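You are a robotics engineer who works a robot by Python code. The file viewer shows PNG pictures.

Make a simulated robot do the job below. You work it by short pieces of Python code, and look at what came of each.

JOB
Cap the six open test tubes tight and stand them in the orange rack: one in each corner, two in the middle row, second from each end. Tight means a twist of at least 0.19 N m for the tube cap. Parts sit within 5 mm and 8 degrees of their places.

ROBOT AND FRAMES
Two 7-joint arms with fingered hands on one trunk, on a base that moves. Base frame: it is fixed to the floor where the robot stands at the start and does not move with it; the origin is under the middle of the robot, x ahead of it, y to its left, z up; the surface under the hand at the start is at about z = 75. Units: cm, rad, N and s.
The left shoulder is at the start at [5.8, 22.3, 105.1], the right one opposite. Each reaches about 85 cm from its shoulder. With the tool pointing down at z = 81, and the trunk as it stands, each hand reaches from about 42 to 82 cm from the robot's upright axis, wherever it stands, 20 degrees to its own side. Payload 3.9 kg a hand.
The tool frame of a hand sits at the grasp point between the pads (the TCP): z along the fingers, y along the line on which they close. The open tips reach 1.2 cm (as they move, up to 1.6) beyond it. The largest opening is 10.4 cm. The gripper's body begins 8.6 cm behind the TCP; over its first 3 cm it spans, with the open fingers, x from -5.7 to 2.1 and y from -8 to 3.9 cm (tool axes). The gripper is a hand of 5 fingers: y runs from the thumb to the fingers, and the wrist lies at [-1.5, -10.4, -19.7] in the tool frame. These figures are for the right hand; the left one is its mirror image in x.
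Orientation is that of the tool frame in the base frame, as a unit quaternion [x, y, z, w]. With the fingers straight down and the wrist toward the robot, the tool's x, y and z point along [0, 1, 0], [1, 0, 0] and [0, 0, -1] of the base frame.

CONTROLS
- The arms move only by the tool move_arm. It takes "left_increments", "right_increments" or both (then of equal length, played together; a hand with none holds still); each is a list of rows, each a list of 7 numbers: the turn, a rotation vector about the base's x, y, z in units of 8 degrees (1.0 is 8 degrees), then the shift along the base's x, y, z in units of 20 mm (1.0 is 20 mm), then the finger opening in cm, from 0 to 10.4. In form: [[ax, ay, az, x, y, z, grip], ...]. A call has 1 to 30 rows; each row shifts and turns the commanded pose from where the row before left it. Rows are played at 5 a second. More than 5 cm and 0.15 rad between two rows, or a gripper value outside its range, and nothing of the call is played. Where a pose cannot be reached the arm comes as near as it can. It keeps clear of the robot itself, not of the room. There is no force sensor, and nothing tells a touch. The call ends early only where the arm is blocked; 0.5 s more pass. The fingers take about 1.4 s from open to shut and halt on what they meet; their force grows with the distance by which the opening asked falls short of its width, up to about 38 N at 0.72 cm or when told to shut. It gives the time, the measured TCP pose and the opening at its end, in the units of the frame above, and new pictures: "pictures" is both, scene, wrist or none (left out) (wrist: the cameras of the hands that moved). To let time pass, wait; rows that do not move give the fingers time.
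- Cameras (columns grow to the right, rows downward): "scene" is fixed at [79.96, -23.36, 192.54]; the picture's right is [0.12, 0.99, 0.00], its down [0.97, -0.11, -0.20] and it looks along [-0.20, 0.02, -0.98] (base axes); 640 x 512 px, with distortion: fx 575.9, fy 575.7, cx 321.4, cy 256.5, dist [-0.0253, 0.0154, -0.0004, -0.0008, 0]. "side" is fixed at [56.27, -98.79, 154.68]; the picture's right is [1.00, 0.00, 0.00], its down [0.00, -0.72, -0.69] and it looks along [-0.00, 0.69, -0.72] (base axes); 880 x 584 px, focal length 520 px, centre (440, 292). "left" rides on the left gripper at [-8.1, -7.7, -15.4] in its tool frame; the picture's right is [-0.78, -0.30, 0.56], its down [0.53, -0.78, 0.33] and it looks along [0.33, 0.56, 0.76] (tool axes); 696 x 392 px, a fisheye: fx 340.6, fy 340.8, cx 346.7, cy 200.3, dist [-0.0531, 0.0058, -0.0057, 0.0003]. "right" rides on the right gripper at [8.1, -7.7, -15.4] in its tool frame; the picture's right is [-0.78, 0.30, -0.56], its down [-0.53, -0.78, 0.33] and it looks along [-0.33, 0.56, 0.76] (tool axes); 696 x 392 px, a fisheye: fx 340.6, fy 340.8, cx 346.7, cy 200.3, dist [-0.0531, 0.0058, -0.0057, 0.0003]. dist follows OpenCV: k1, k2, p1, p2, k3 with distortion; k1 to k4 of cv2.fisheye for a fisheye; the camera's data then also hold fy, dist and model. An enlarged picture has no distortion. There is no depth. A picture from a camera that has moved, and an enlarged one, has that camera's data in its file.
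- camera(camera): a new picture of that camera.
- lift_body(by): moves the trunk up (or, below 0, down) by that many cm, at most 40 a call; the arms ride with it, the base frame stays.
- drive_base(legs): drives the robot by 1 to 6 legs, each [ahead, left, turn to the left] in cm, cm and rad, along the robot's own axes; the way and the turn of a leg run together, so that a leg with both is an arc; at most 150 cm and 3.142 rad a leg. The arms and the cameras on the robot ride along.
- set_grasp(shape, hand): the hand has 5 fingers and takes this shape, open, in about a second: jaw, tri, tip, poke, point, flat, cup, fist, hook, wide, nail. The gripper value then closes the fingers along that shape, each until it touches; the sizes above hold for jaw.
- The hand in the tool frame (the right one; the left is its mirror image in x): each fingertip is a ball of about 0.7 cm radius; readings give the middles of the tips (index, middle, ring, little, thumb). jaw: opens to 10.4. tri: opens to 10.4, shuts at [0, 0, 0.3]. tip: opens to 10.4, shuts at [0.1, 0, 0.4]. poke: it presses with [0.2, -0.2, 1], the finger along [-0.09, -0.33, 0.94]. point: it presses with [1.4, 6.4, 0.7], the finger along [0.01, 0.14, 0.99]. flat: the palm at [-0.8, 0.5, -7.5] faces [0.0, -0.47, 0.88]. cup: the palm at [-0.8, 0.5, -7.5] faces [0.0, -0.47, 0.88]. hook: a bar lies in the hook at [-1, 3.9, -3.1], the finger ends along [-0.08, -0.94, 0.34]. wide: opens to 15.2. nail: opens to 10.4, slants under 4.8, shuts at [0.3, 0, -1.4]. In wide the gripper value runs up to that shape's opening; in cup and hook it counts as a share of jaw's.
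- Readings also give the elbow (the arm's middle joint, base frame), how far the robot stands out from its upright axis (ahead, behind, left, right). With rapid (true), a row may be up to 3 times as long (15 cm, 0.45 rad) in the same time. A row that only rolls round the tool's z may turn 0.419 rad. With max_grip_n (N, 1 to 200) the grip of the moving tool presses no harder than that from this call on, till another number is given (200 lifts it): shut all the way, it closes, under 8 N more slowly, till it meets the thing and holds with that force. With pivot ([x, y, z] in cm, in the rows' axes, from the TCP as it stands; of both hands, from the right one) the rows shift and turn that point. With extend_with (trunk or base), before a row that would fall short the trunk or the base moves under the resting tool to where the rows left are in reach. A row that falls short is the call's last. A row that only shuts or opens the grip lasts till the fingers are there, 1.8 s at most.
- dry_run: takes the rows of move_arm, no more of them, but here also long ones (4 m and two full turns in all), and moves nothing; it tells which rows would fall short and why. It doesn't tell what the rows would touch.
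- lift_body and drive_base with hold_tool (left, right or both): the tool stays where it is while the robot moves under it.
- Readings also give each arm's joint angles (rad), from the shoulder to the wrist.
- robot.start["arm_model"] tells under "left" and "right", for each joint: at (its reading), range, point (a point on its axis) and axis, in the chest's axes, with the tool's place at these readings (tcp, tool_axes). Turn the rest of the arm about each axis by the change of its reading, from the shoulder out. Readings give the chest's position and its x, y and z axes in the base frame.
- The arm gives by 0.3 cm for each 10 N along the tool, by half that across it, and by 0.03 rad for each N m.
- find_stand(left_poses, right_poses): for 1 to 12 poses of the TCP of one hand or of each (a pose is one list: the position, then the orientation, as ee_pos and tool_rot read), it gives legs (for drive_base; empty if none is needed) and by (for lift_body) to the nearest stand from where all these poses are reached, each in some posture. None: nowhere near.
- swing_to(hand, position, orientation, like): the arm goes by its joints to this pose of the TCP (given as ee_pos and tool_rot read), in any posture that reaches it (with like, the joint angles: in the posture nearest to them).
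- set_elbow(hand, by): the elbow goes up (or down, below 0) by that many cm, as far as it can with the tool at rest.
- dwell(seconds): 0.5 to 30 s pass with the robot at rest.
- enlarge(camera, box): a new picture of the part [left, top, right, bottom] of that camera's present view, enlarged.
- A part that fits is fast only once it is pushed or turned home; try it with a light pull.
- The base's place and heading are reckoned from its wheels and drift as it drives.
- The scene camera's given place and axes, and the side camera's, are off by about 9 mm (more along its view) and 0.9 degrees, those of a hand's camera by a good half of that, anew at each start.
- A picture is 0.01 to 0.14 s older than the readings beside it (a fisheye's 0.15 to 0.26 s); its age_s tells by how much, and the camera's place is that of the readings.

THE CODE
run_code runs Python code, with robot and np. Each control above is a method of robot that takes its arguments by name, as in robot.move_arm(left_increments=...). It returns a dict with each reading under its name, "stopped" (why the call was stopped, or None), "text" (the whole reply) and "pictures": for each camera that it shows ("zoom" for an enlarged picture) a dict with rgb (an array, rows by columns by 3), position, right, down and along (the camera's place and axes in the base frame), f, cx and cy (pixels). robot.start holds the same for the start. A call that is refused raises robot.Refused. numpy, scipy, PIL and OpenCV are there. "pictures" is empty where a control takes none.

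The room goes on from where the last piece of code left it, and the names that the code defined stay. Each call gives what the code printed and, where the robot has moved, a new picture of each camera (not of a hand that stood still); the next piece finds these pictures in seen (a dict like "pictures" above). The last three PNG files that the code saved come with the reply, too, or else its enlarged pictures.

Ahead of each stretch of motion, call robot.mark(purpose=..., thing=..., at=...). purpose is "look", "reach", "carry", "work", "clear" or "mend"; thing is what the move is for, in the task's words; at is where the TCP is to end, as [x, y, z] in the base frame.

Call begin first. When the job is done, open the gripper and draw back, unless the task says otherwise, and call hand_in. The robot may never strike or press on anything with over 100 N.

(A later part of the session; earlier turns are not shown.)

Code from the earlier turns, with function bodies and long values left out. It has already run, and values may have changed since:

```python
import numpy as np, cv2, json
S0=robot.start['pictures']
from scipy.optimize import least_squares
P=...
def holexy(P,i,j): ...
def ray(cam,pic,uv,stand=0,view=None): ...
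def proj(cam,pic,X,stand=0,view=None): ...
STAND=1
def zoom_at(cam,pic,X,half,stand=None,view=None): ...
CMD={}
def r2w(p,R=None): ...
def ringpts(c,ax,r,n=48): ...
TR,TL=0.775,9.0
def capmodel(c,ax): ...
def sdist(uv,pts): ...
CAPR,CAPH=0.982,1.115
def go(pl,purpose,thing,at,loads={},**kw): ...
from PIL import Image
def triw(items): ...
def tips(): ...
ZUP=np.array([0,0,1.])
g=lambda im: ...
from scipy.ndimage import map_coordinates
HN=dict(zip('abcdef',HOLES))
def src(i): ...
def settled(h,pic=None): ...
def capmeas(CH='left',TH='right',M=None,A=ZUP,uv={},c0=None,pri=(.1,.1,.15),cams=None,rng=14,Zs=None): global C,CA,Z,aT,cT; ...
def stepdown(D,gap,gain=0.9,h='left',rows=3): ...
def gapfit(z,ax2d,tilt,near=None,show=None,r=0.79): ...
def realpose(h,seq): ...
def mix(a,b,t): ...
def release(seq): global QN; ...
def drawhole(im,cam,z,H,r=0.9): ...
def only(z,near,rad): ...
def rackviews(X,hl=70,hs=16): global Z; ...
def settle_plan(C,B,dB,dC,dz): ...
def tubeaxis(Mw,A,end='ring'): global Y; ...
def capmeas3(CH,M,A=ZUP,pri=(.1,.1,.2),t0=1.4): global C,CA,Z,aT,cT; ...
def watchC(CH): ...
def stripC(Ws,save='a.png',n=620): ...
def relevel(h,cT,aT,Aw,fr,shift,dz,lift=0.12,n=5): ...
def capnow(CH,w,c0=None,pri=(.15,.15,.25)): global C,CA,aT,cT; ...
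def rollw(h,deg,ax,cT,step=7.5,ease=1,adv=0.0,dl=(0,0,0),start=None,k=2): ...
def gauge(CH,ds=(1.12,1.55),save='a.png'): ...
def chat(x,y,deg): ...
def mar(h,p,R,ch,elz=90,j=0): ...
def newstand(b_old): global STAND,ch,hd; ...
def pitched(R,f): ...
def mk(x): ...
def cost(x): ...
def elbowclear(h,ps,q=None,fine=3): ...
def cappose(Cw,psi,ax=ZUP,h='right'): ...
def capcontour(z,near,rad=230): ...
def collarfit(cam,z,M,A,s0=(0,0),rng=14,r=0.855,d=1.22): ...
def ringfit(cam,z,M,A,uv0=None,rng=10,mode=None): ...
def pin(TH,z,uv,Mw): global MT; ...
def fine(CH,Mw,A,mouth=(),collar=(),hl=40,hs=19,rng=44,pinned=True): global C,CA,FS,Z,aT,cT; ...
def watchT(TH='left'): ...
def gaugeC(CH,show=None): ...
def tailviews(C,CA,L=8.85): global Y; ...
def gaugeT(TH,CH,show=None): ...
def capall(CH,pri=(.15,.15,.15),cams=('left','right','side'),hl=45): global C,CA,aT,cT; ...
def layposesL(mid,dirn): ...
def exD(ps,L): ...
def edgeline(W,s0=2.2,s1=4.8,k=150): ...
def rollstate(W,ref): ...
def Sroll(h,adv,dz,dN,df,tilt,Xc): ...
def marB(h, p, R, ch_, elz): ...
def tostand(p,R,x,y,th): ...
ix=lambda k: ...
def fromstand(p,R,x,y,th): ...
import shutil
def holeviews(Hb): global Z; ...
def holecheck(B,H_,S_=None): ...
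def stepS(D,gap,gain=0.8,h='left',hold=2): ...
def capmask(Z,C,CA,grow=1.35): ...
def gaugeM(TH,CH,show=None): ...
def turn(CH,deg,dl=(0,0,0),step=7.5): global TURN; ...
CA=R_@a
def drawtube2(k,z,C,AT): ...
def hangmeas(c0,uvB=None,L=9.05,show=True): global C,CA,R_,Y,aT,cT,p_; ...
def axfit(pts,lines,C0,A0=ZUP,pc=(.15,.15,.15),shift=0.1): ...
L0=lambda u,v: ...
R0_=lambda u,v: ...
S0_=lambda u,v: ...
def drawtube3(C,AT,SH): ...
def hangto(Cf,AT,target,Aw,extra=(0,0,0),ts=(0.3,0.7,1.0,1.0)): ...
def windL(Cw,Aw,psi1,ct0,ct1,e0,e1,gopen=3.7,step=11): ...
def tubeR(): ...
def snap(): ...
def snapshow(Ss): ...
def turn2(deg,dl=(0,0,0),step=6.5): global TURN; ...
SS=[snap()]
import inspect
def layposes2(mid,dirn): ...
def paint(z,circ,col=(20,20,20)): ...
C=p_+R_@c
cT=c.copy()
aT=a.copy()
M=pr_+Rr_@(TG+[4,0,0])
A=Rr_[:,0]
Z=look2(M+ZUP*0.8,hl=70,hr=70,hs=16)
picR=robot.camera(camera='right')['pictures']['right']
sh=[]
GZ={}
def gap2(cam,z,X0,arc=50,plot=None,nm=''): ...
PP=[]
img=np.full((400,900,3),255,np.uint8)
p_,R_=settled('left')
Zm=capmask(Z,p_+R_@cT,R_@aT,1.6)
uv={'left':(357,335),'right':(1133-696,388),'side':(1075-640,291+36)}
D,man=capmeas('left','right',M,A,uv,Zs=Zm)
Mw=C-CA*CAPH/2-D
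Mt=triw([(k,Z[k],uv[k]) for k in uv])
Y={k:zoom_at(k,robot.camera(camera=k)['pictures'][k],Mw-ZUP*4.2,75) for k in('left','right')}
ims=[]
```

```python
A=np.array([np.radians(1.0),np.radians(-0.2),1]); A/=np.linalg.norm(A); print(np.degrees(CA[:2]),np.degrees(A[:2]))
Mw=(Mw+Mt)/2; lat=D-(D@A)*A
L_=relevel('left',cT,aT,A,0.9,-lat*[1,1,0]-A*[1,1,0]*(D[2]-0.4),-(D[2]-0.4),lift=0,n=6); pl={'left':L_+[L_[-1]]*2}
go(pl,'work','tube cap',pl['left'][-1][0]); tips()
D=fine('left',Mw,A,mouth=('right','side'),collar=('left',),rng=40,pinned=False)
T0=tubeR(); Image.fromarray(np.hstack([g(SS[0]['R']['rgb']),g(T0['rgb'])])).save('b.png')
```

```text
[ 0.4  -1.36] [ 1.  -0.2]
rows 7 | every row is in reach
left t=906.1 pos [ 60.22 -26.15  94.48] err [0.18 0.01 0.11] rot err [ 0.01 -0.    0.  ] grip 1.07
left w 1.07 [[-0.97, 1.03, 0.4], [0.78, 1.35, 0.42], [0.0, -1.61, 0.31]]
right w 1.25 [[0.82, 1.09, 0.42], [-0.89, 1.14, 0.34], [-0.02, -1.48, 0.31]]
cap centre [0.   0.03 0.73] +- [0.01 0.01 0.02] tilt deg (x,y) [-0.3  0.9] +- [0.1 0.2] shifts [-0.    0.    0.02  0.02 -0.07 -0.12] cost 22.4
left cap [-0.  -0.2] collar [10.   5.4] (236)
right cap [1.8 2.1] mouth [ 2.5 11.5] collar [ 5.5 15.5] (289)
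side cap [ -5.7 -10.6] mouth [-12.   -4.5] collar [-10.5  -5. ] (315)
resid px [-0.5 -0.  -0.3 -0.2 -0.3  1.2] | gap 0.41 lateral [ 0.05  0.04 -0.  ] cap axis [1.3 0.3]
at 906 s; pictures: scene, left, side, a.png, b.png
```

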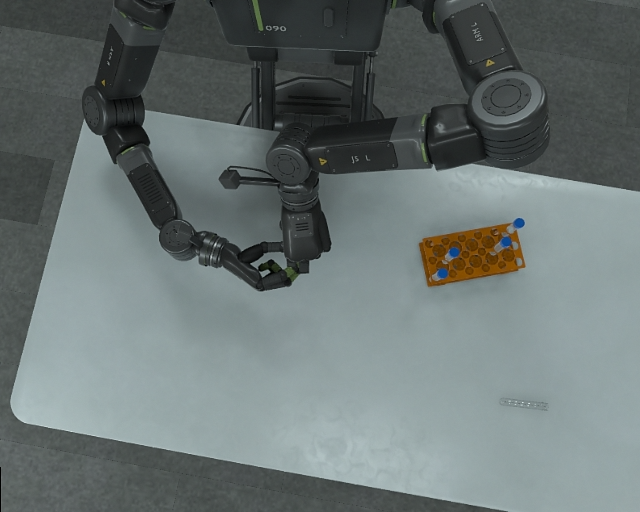

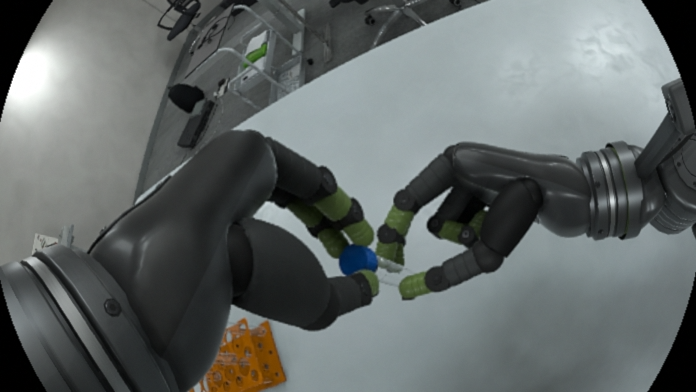

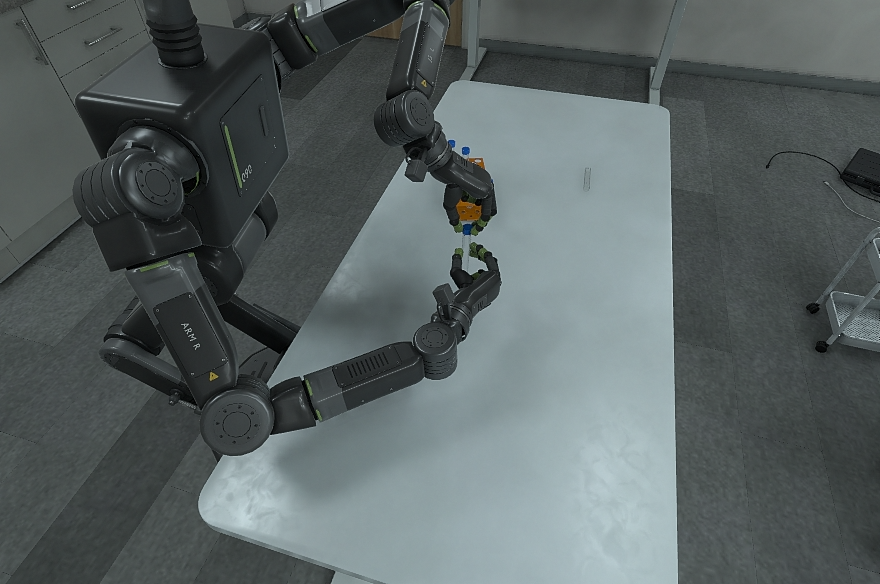

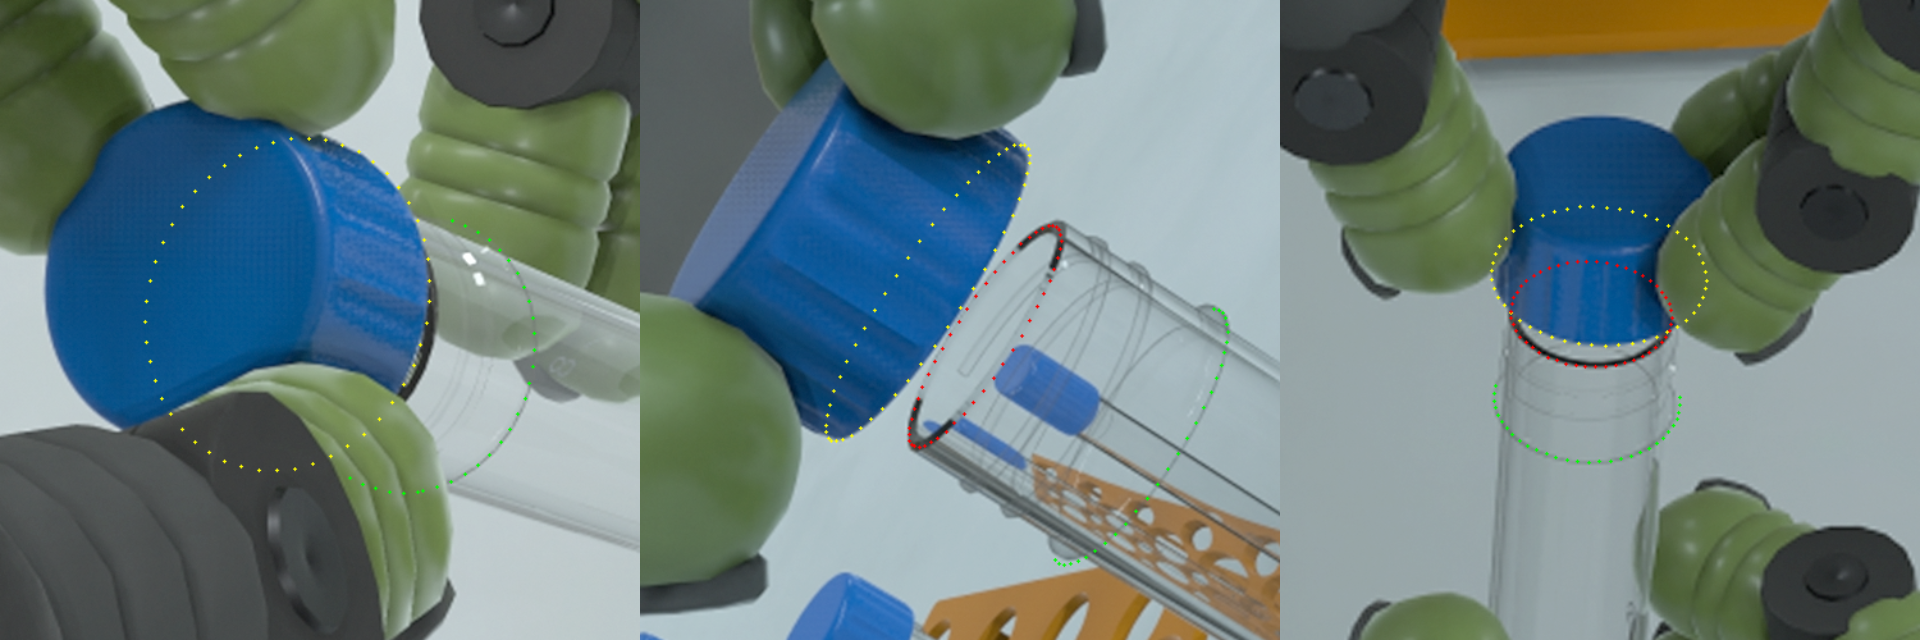

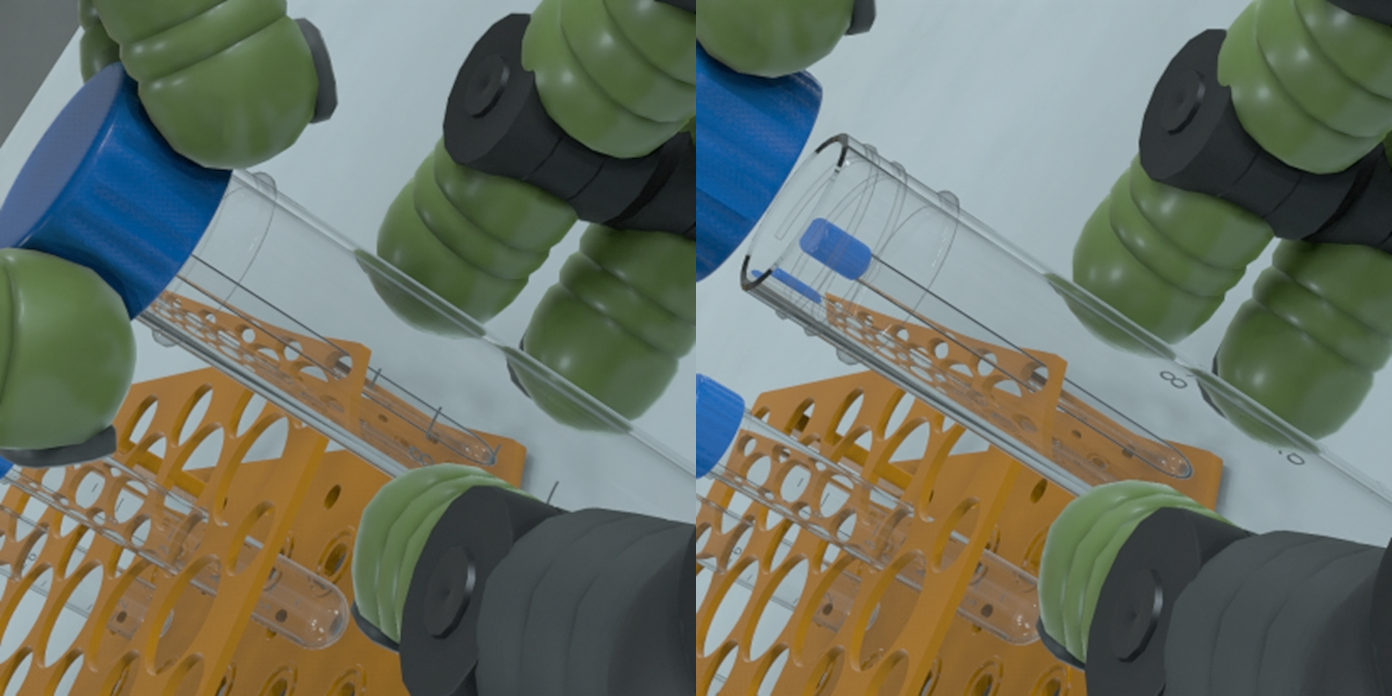

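```python
r=stepS(D,0.1,gain=0.9); D=fine('left',Mw,A,mouth=('right',),collar=('left','side'),rng=44,pinned=False)
```

```text
left t=907.2 pos [ 60.06 -26.19  94.27] err [0.07 0.   0.22] rot err [ 0.01 -0.    0.  ] grip 1.07
cap centre [-0.    0.03  0.72] +- [0.01 0.01 0.02] tilt deg (x,y) [-0.9  1. ] +- [0.1 0.2] shifts [-0.   -0.    0.04  0.23 -0.25  0.03] cost 27.6
left cap [-0.  -0.1] collar [-18.   -9.1] (188)
right cap [ 4.2 27.2] mouth [41.  30.5] collar [47.5 26. ] (60)
side cap [-21.7   2.7] collar [-10.8  -5.1] (317)
resid px [  0.6  -7.3   3.9   5.4  -5.3 -10.6] | gap 0.46 lateral [-0.15 -0.25  0.  ] cap axis [ 1.3 -0.3]
at 907 s; pictures: scene, side, a.png
```

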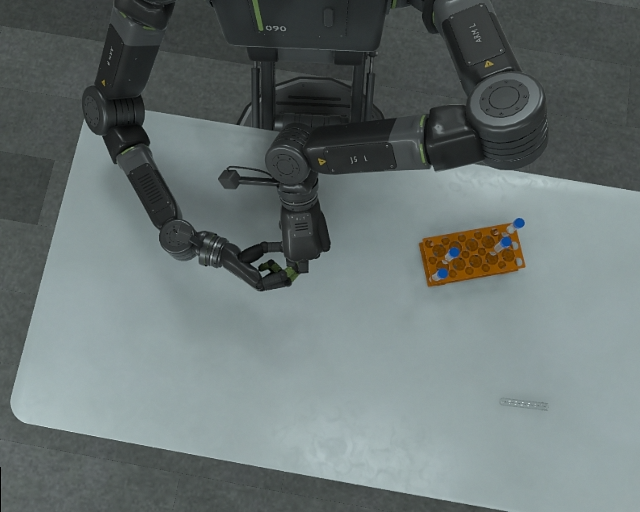

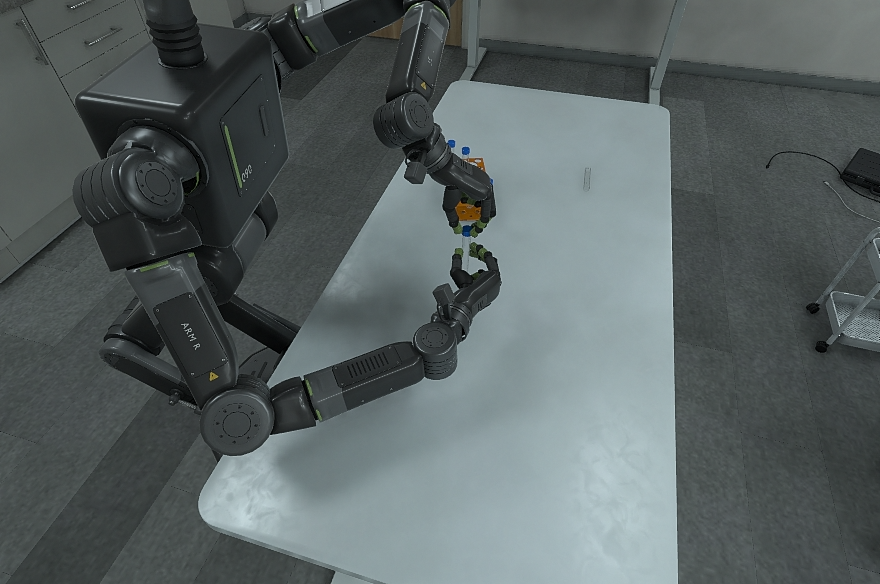

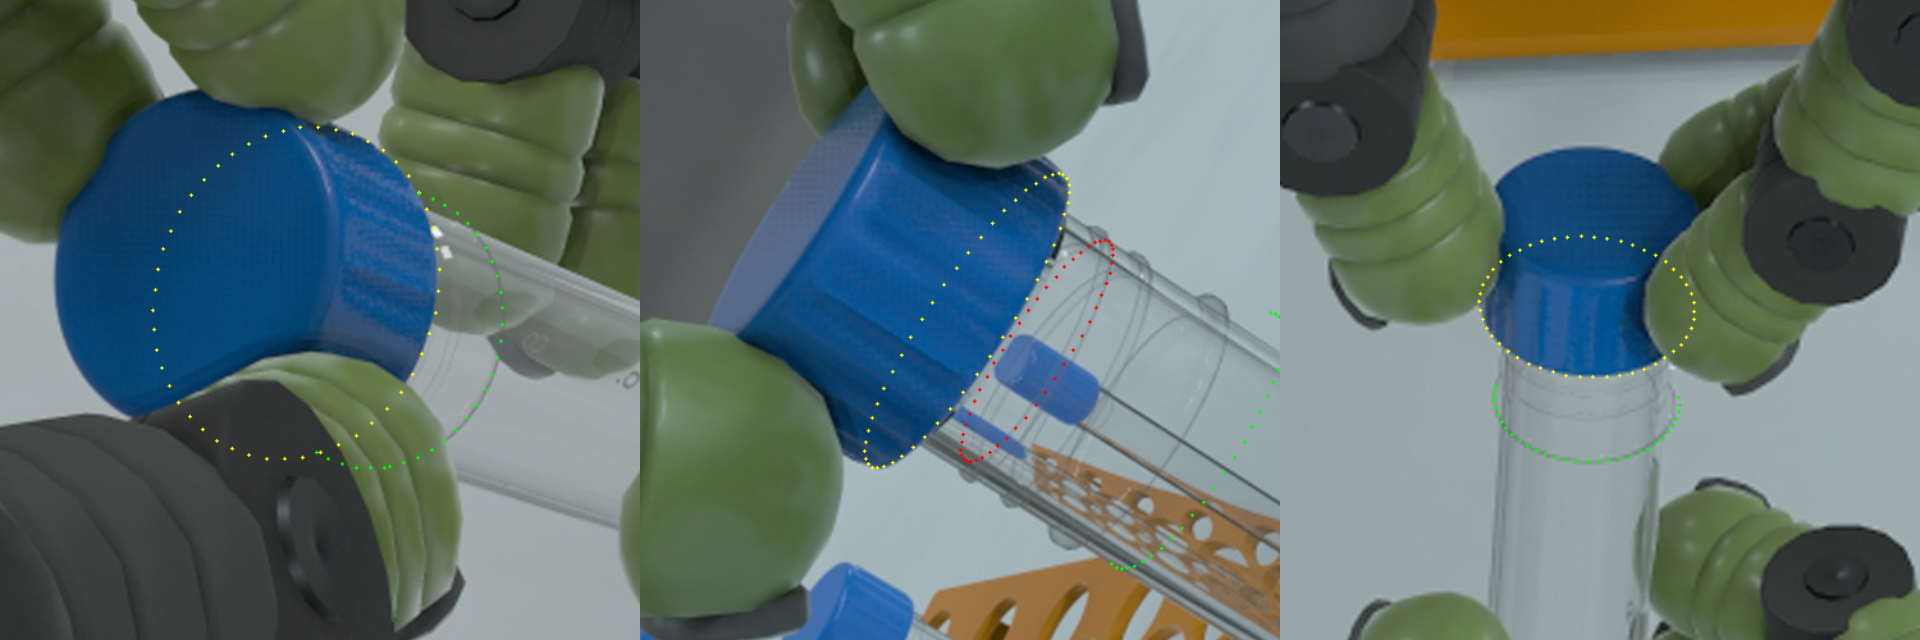

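```python
D=fine('left',Mw,A,collar=('left','right','side'),rng=40,pinned=False)
```

```text
cap centre [0.   0.03 0.73] +- [0.01 0.01 0.02] tilt deg (x,y) [-0.9  1. ] +- [0.1 0.2] shifts [-0.    0.    0.03  0.23 -0.25  0.03] cost 27.2
left cap [-0.  -0.1] collar [-18.   -9.1] (191)
right cap [ 4.  27.3] collar [6.5 9.6] (265)
side cap [-21.8   2.6] collar [-13.4  -5.7] (328)
resid px [ 0.1  0.7  1.3 -1.9 -2.6 -0.9] | gap 0.16 lateral [-0.07 -0.09  0.  ] cap axis [ 1.3 -0.3]
at 907 s; pictures: a.png
```

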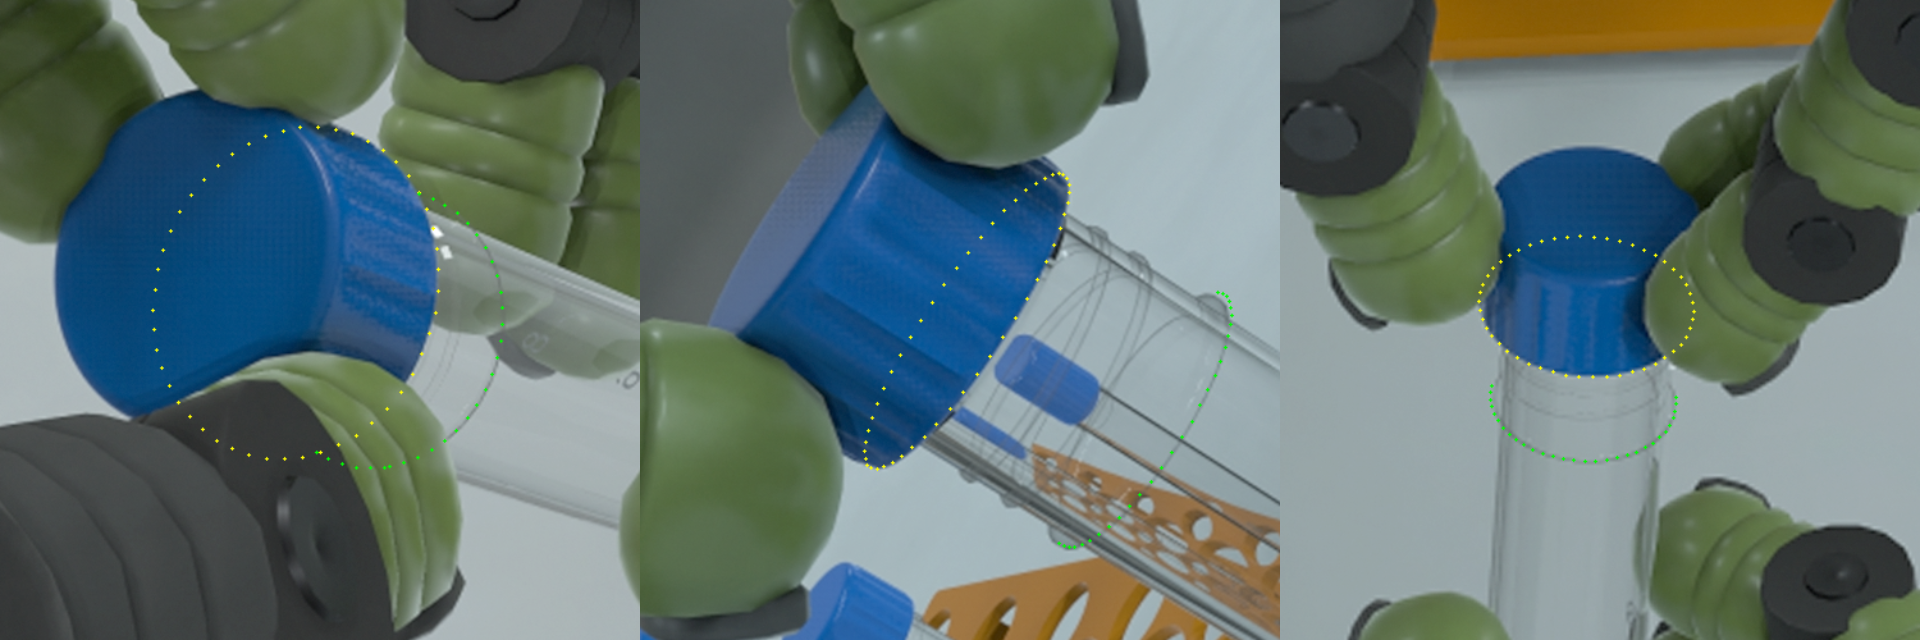

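```python
r=stepS(D,0.04,gain=0.85); D=fine('left',Mw,A,collar=('left','right','side'),rng=50,pinned=False)
```

```text
left t=908.3 pos [ 60.19 -26.06  94.09] err [0.14 0.06 0.16] rot err [ 0.01 -0.    0.  ] grip 1.07
cap centre [0.01 0.04 0.74] +- [0.01 0.01 0.02] tilt deg (x,y) [-0.2  1.2] +- [0.1 0.2] shifts [ 0.   -0.   -0.08  0.09 -0.17 -0.16] cost 19.7
left cap [-0.  -0.2] collar [ 8.  -5.1] (206)
right cap [-9.7 10.5] collar [ 3.6 14.7] (278)
side cap [-14.5 -13.5] collar [-12.2  -6.3] (304)
resid px [-0.5 -1.7 -0.2  1.8  0.  -0.4] | gap 0.05 lateral [ 0.05  0.02 -0.  ] cap axis [1.5 0.5]
at 908 s; pictures: scene, side, a.png
```

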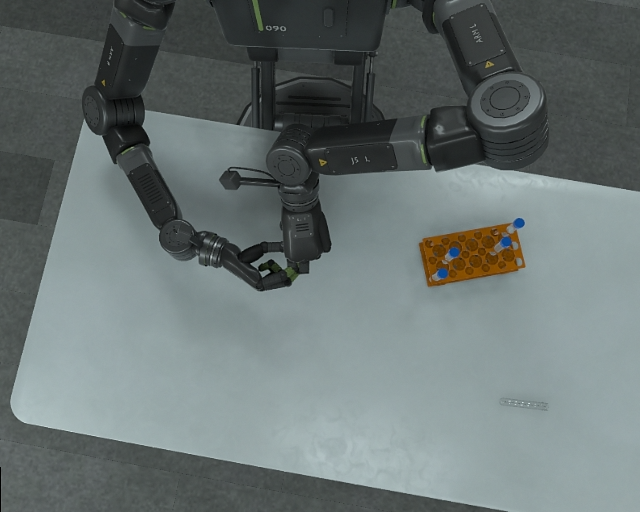

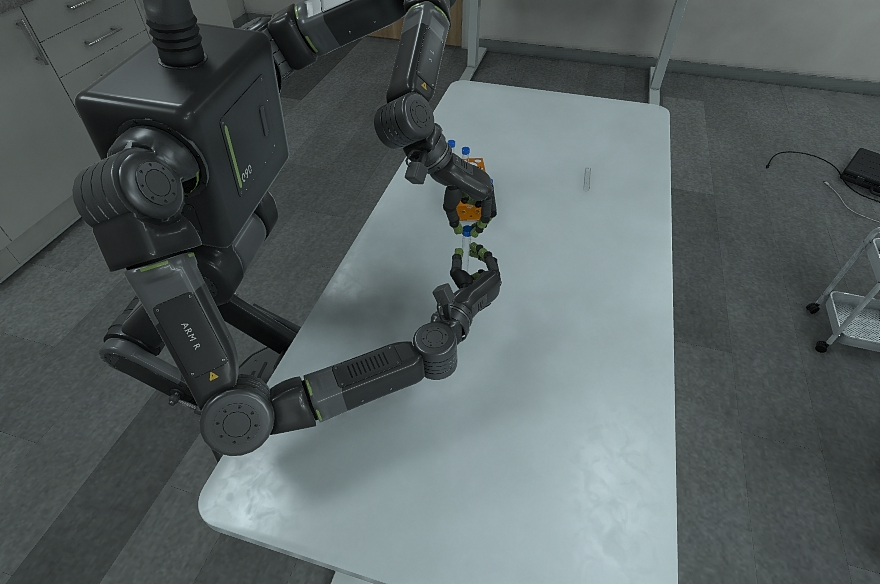

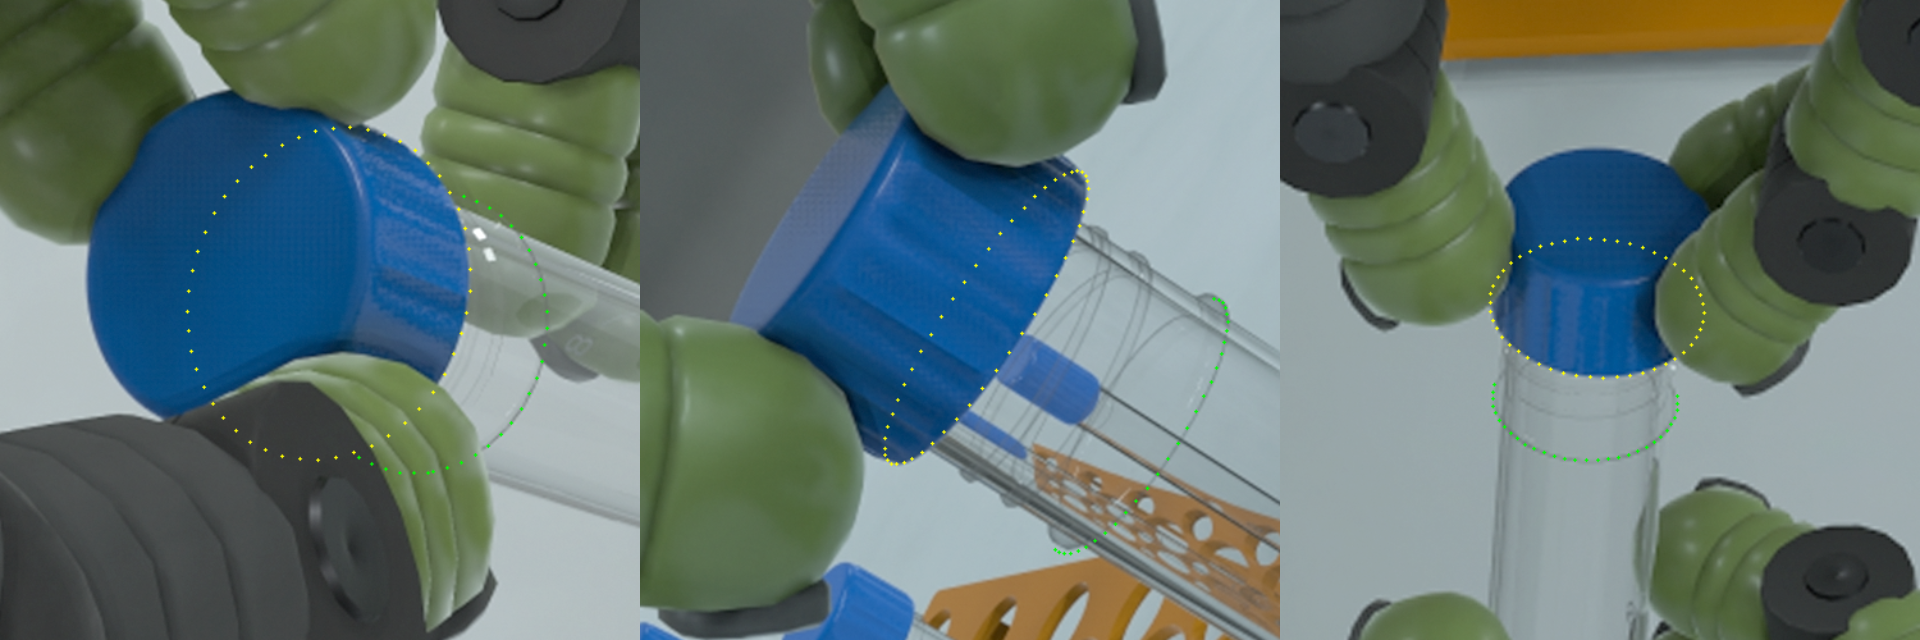

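```python
r=stepS(D,-0.16,gain=0.4); tips(); D=fine('left',Mw,A,collar=('left','right','side'),rng=50,pinned=False)
```

```text
left t=909.4 pos [ 60.26 -26.11  93.88] err [0.24 0.01 0.16] rot err [ 0.01 -0.    0.  ] grip 1.08
left w 1.08 [[-0.97, 1.03, 0.4], [0.78, 1.35, 0.42], [0.0, -1.61, 0.31]]
right w 1.25 [[0.82, 1.09, 0.42], [-0.89, 1.14, 0.34], [-0.02, -1.48, 0.31]]
cap centre [0.02 0.05 0.76] +- [0.01 0.01 0.02] tilt deg (x,y) [-0.7  0.9] +- [0.1 0.2] shifts [ 0.   -0.   -0.02  0.21 -0.24 -0.04] cost 17.7
left cap [-0.  -0.1] collar [ -7.5 -12.6] (174)
right cap [-2.2 24.9] collar [ 3.9 14.9] (287)
side cap [-20.5  -3.6] collar [-12.8  -5.3] (345)
resid px [-0.7 -1.8  0.2  1.5 -0.9 -0.5] | gap -0.17 lateral [ 0.04 -0.   -0.  ] cap axis [ 1.3 -0.1]
at 909 s; pictures: scene, side, a.png
```

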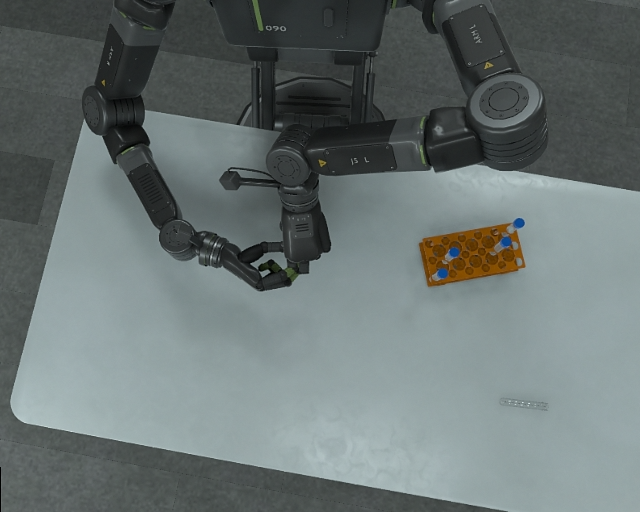

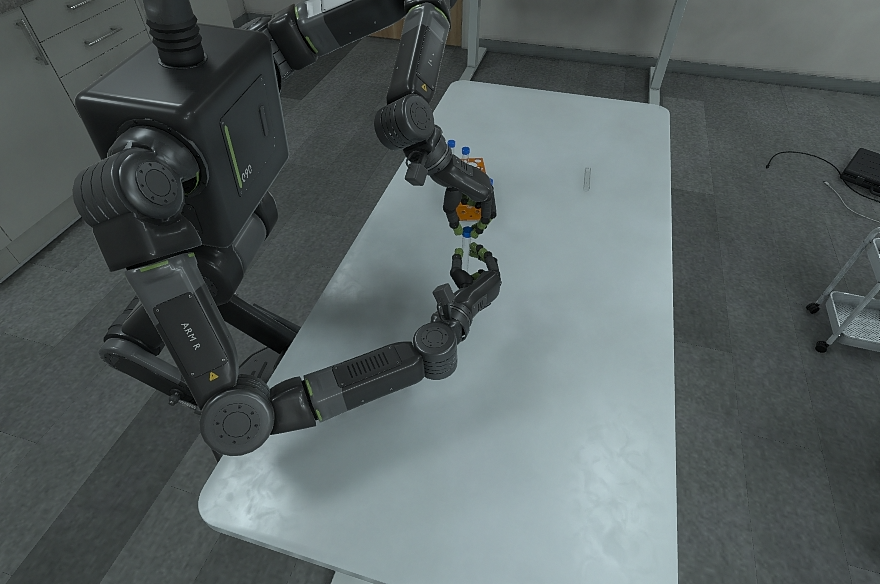

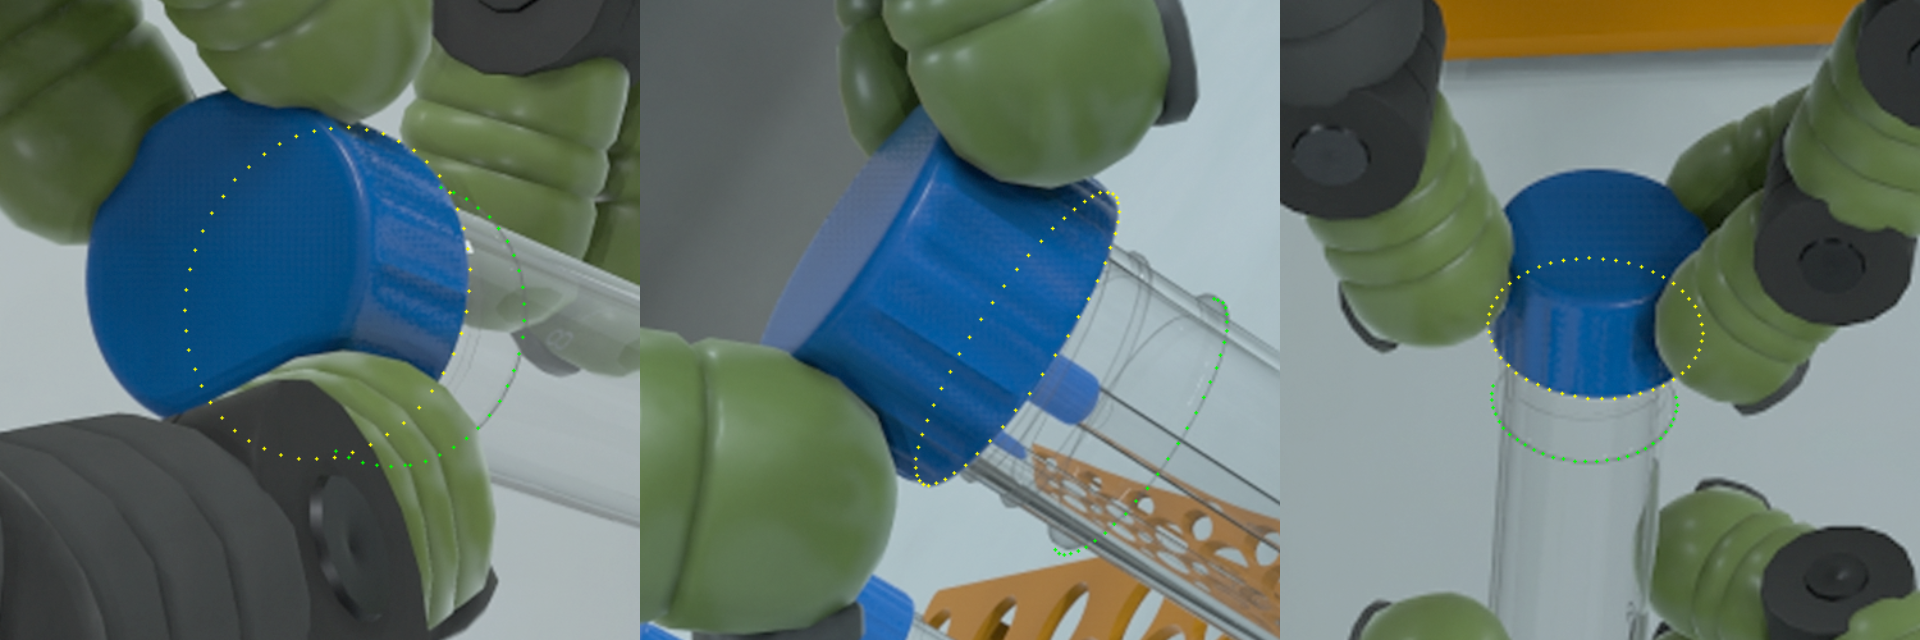

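```python
r=stepS(D,-0.46,gain=0.6); tips(); D=fine('left',Mw,A,collar=('left','right','side'),rng=56,pinned=False)
```

```text
left t=910.5 pos [ 59.99 -26.01  93.6 ] err [-0.01  0.11  0.17] rot err [ 0.01 -0.    0.  ] grip 1.08
left w 1.08 [[-0.97, 1.03, 0.4], [0.78, 1.35, 0.42], [0.0, -1.61, 0.31]]
right w 1.25 [[0.82, 1.09, 0.42], [-0.89, 1.14, 0.34], [-0.02, -1.48, 0.31]]
cap centre [0.02 0.06 0.76] +- [0.01 0.01 0.02] tilt deg (x,y) [0.  0.9] +- [0.1 0.2] shifts [ 0.   -0.   -0.14  0.09 -0.21 -0.19] cost 43.7
left cap [-0.  -0.2] collar [ 5.5 -0.1] (187)
right cap [-16.4  10.8] collar [-1.7 17.9] (309)
side cap [-17.6 -16.5] collar [-15.8  -9.7] (352)
resid px [-0.2 -1.  -0.1  1.2  0.1 -0.4] | gap -0.43 lateral [-0.01  0.01  0.  ] cap axis [1.2 0.7]
at 911 s; pictures: scene, side, a.png
```

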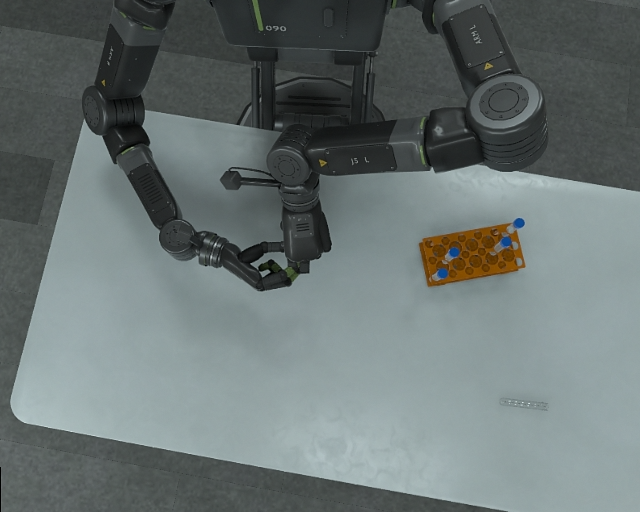

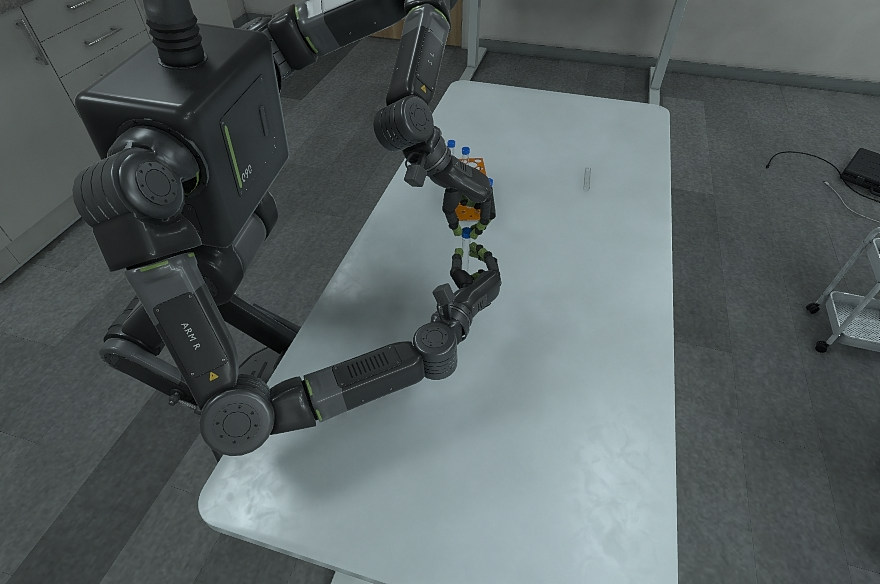

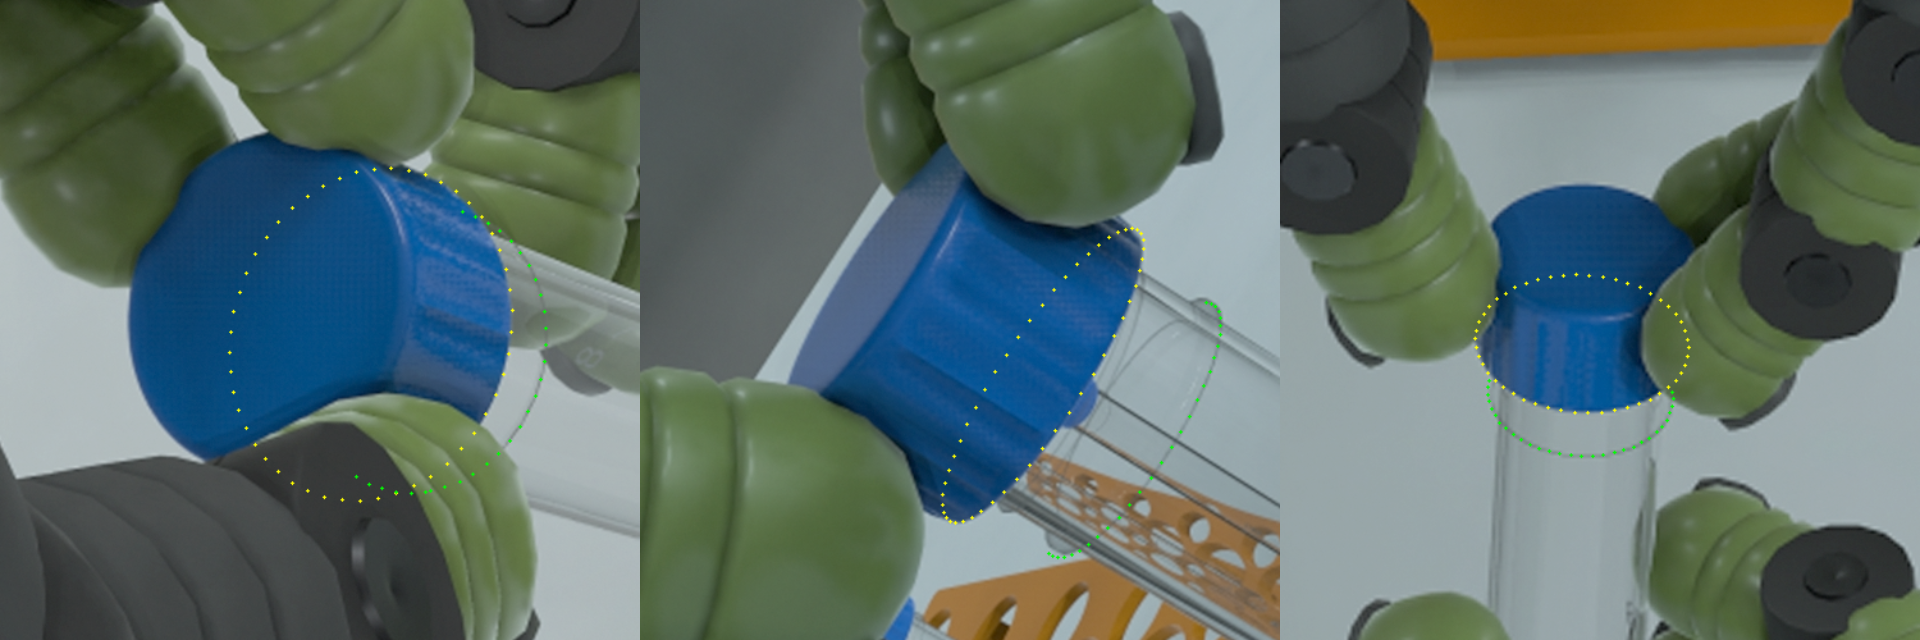

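```python
D[0]-=0.05; r=stepS(D,-0.55,gain=0.7); tips(); D=fine('left',Mw,A,collar=('left','right','side'),rng=56,pinned=False)
sh=[]; AX=A.copy()
try: gaugeT('right','left',sh); Image.fromarray(np.hstack(sh)).save('b.png')
except Exception as e: print(e)
```

```text
left t=911.6 pos [ 60.17 -25.97  93.57] err [0.12 0.16 0.26] rot err [ 0.01 -0.    0.  ] grip 1.08
left w 1.08 [[-0.97, 1.03, 0.4], [0.78, 1.35, 0.42], [0.0, -1.61, 0.31]]
right w 1.26 [[0.82, 1.09, 0.42], [-1.02, 0.97, 0.38], [-0.02, -1.48, 0.31]]
cap centre [0.   0.04 0.75] +- [0.01 0.01 0.02] tilt deg (x,y) [0.8 2. ] +- [0.1 0.2] shifts [ 0.   -0.    0.02  0.11 -0.17 -0.05] cost 16.3
left cap [-0.  -0.2] collar [-12.5  -2.1] (169)
right cap [ 2.1 12.9] collar [8.6 4.5] (300)
side cap [-14.5  -4.7] collar [-7.2 -8.8] (351)
resid px [ 0.7  1.4  0.6 -1.6 -0.3 -0.7] | gap -0.50 lateral [-0.01 -0.03  0.  ] cap axis [2.4 1.5]
collar line 1.108 below cap centre; tilt 12 cost 15 score 388
at 912 s; pictures: scene, side, a.png, b.png
```

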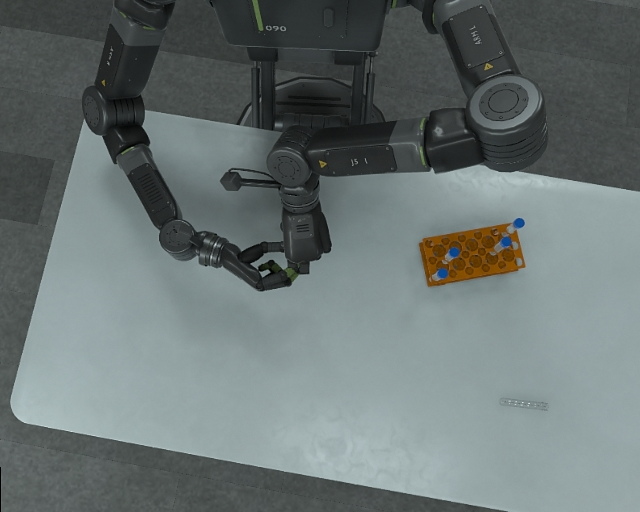

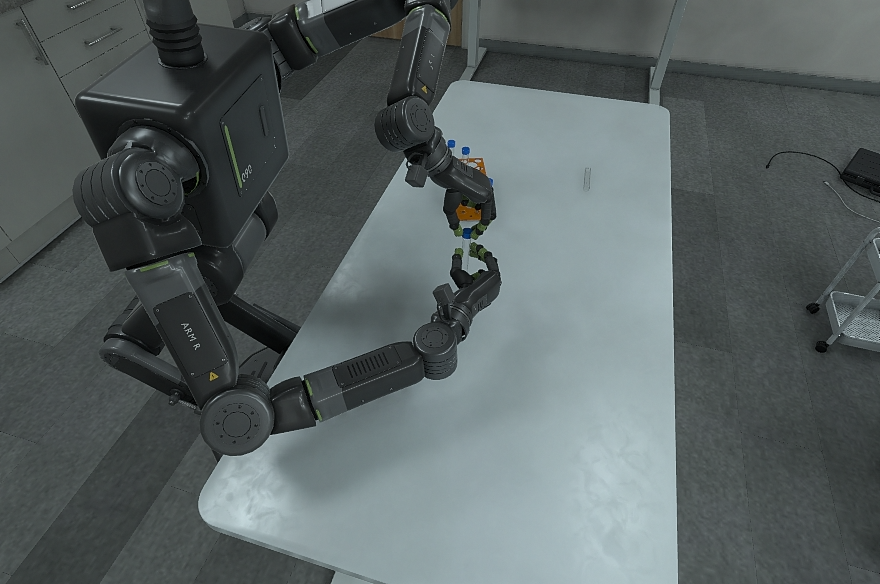

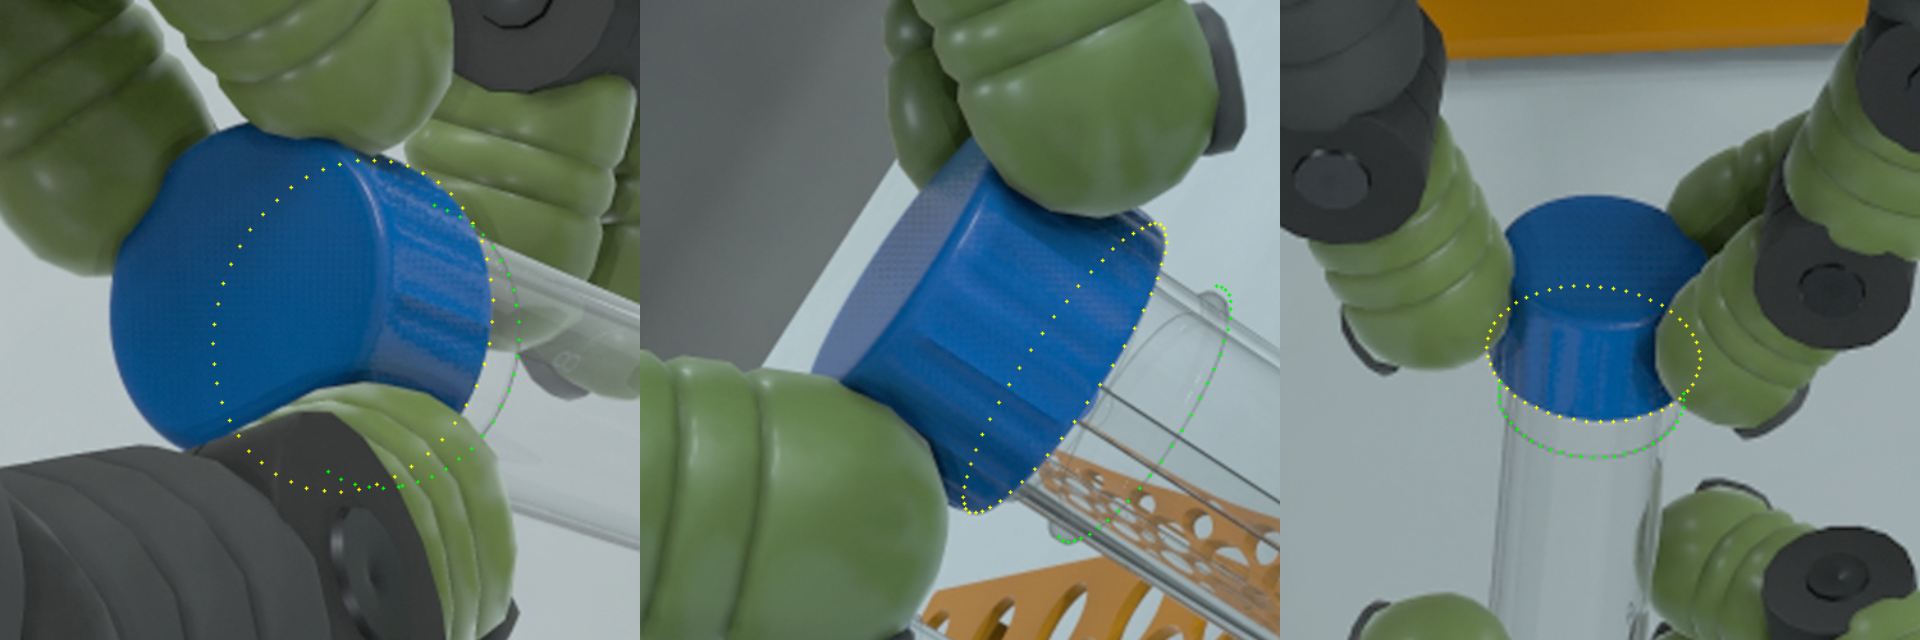

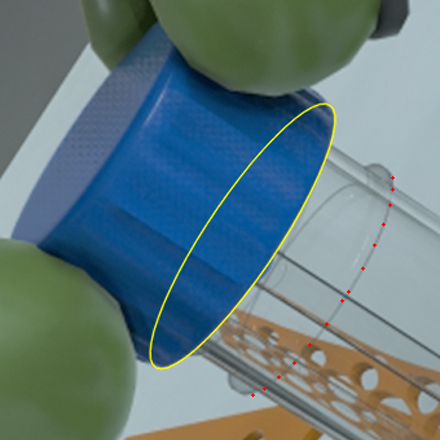

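```python
AX=np.array([np.radians(1.5),np.radians(0.3),1]); AX/=np.linalg.norm(AX); cT=np.array([0.01,0.04,0.75]); TURN=0; SS=[snap()]
print((settled('left')[0]-r2w(CMD['left'][0])).round(2)); turn2(30,dl=(-0.02,-0.02,0)); sh=[]
try: gaugeT('right','left',sh)
except Exception as e: print(e)
```

```text
[0.05 0.2  0.29]
rows 6 | every row is in reach
left t=913.4 pos [ 60.08 -26.09  93.47] err [0.04 0.03 0.18] rot err [ 0. -0.  0.] grip 1.08
left w 1.08 [[-0.97, 1.03, 0.4], [0.78, 1.35, 0.42], [0.0, -1.61, 0.31]]
right w 1.25 [[0.82, 1.09, 0.42], [-0.94, 0.96, 0.3], [-0.04, -1.62, 0.27]]
turned 30 psi -19.979442888399518 left err [0.11 0.19 0.29]
collar line 1.092 below cap centre; tilt 13 cost 4 score 405
at 913 s; pictures: scene, left, side, a.png
```

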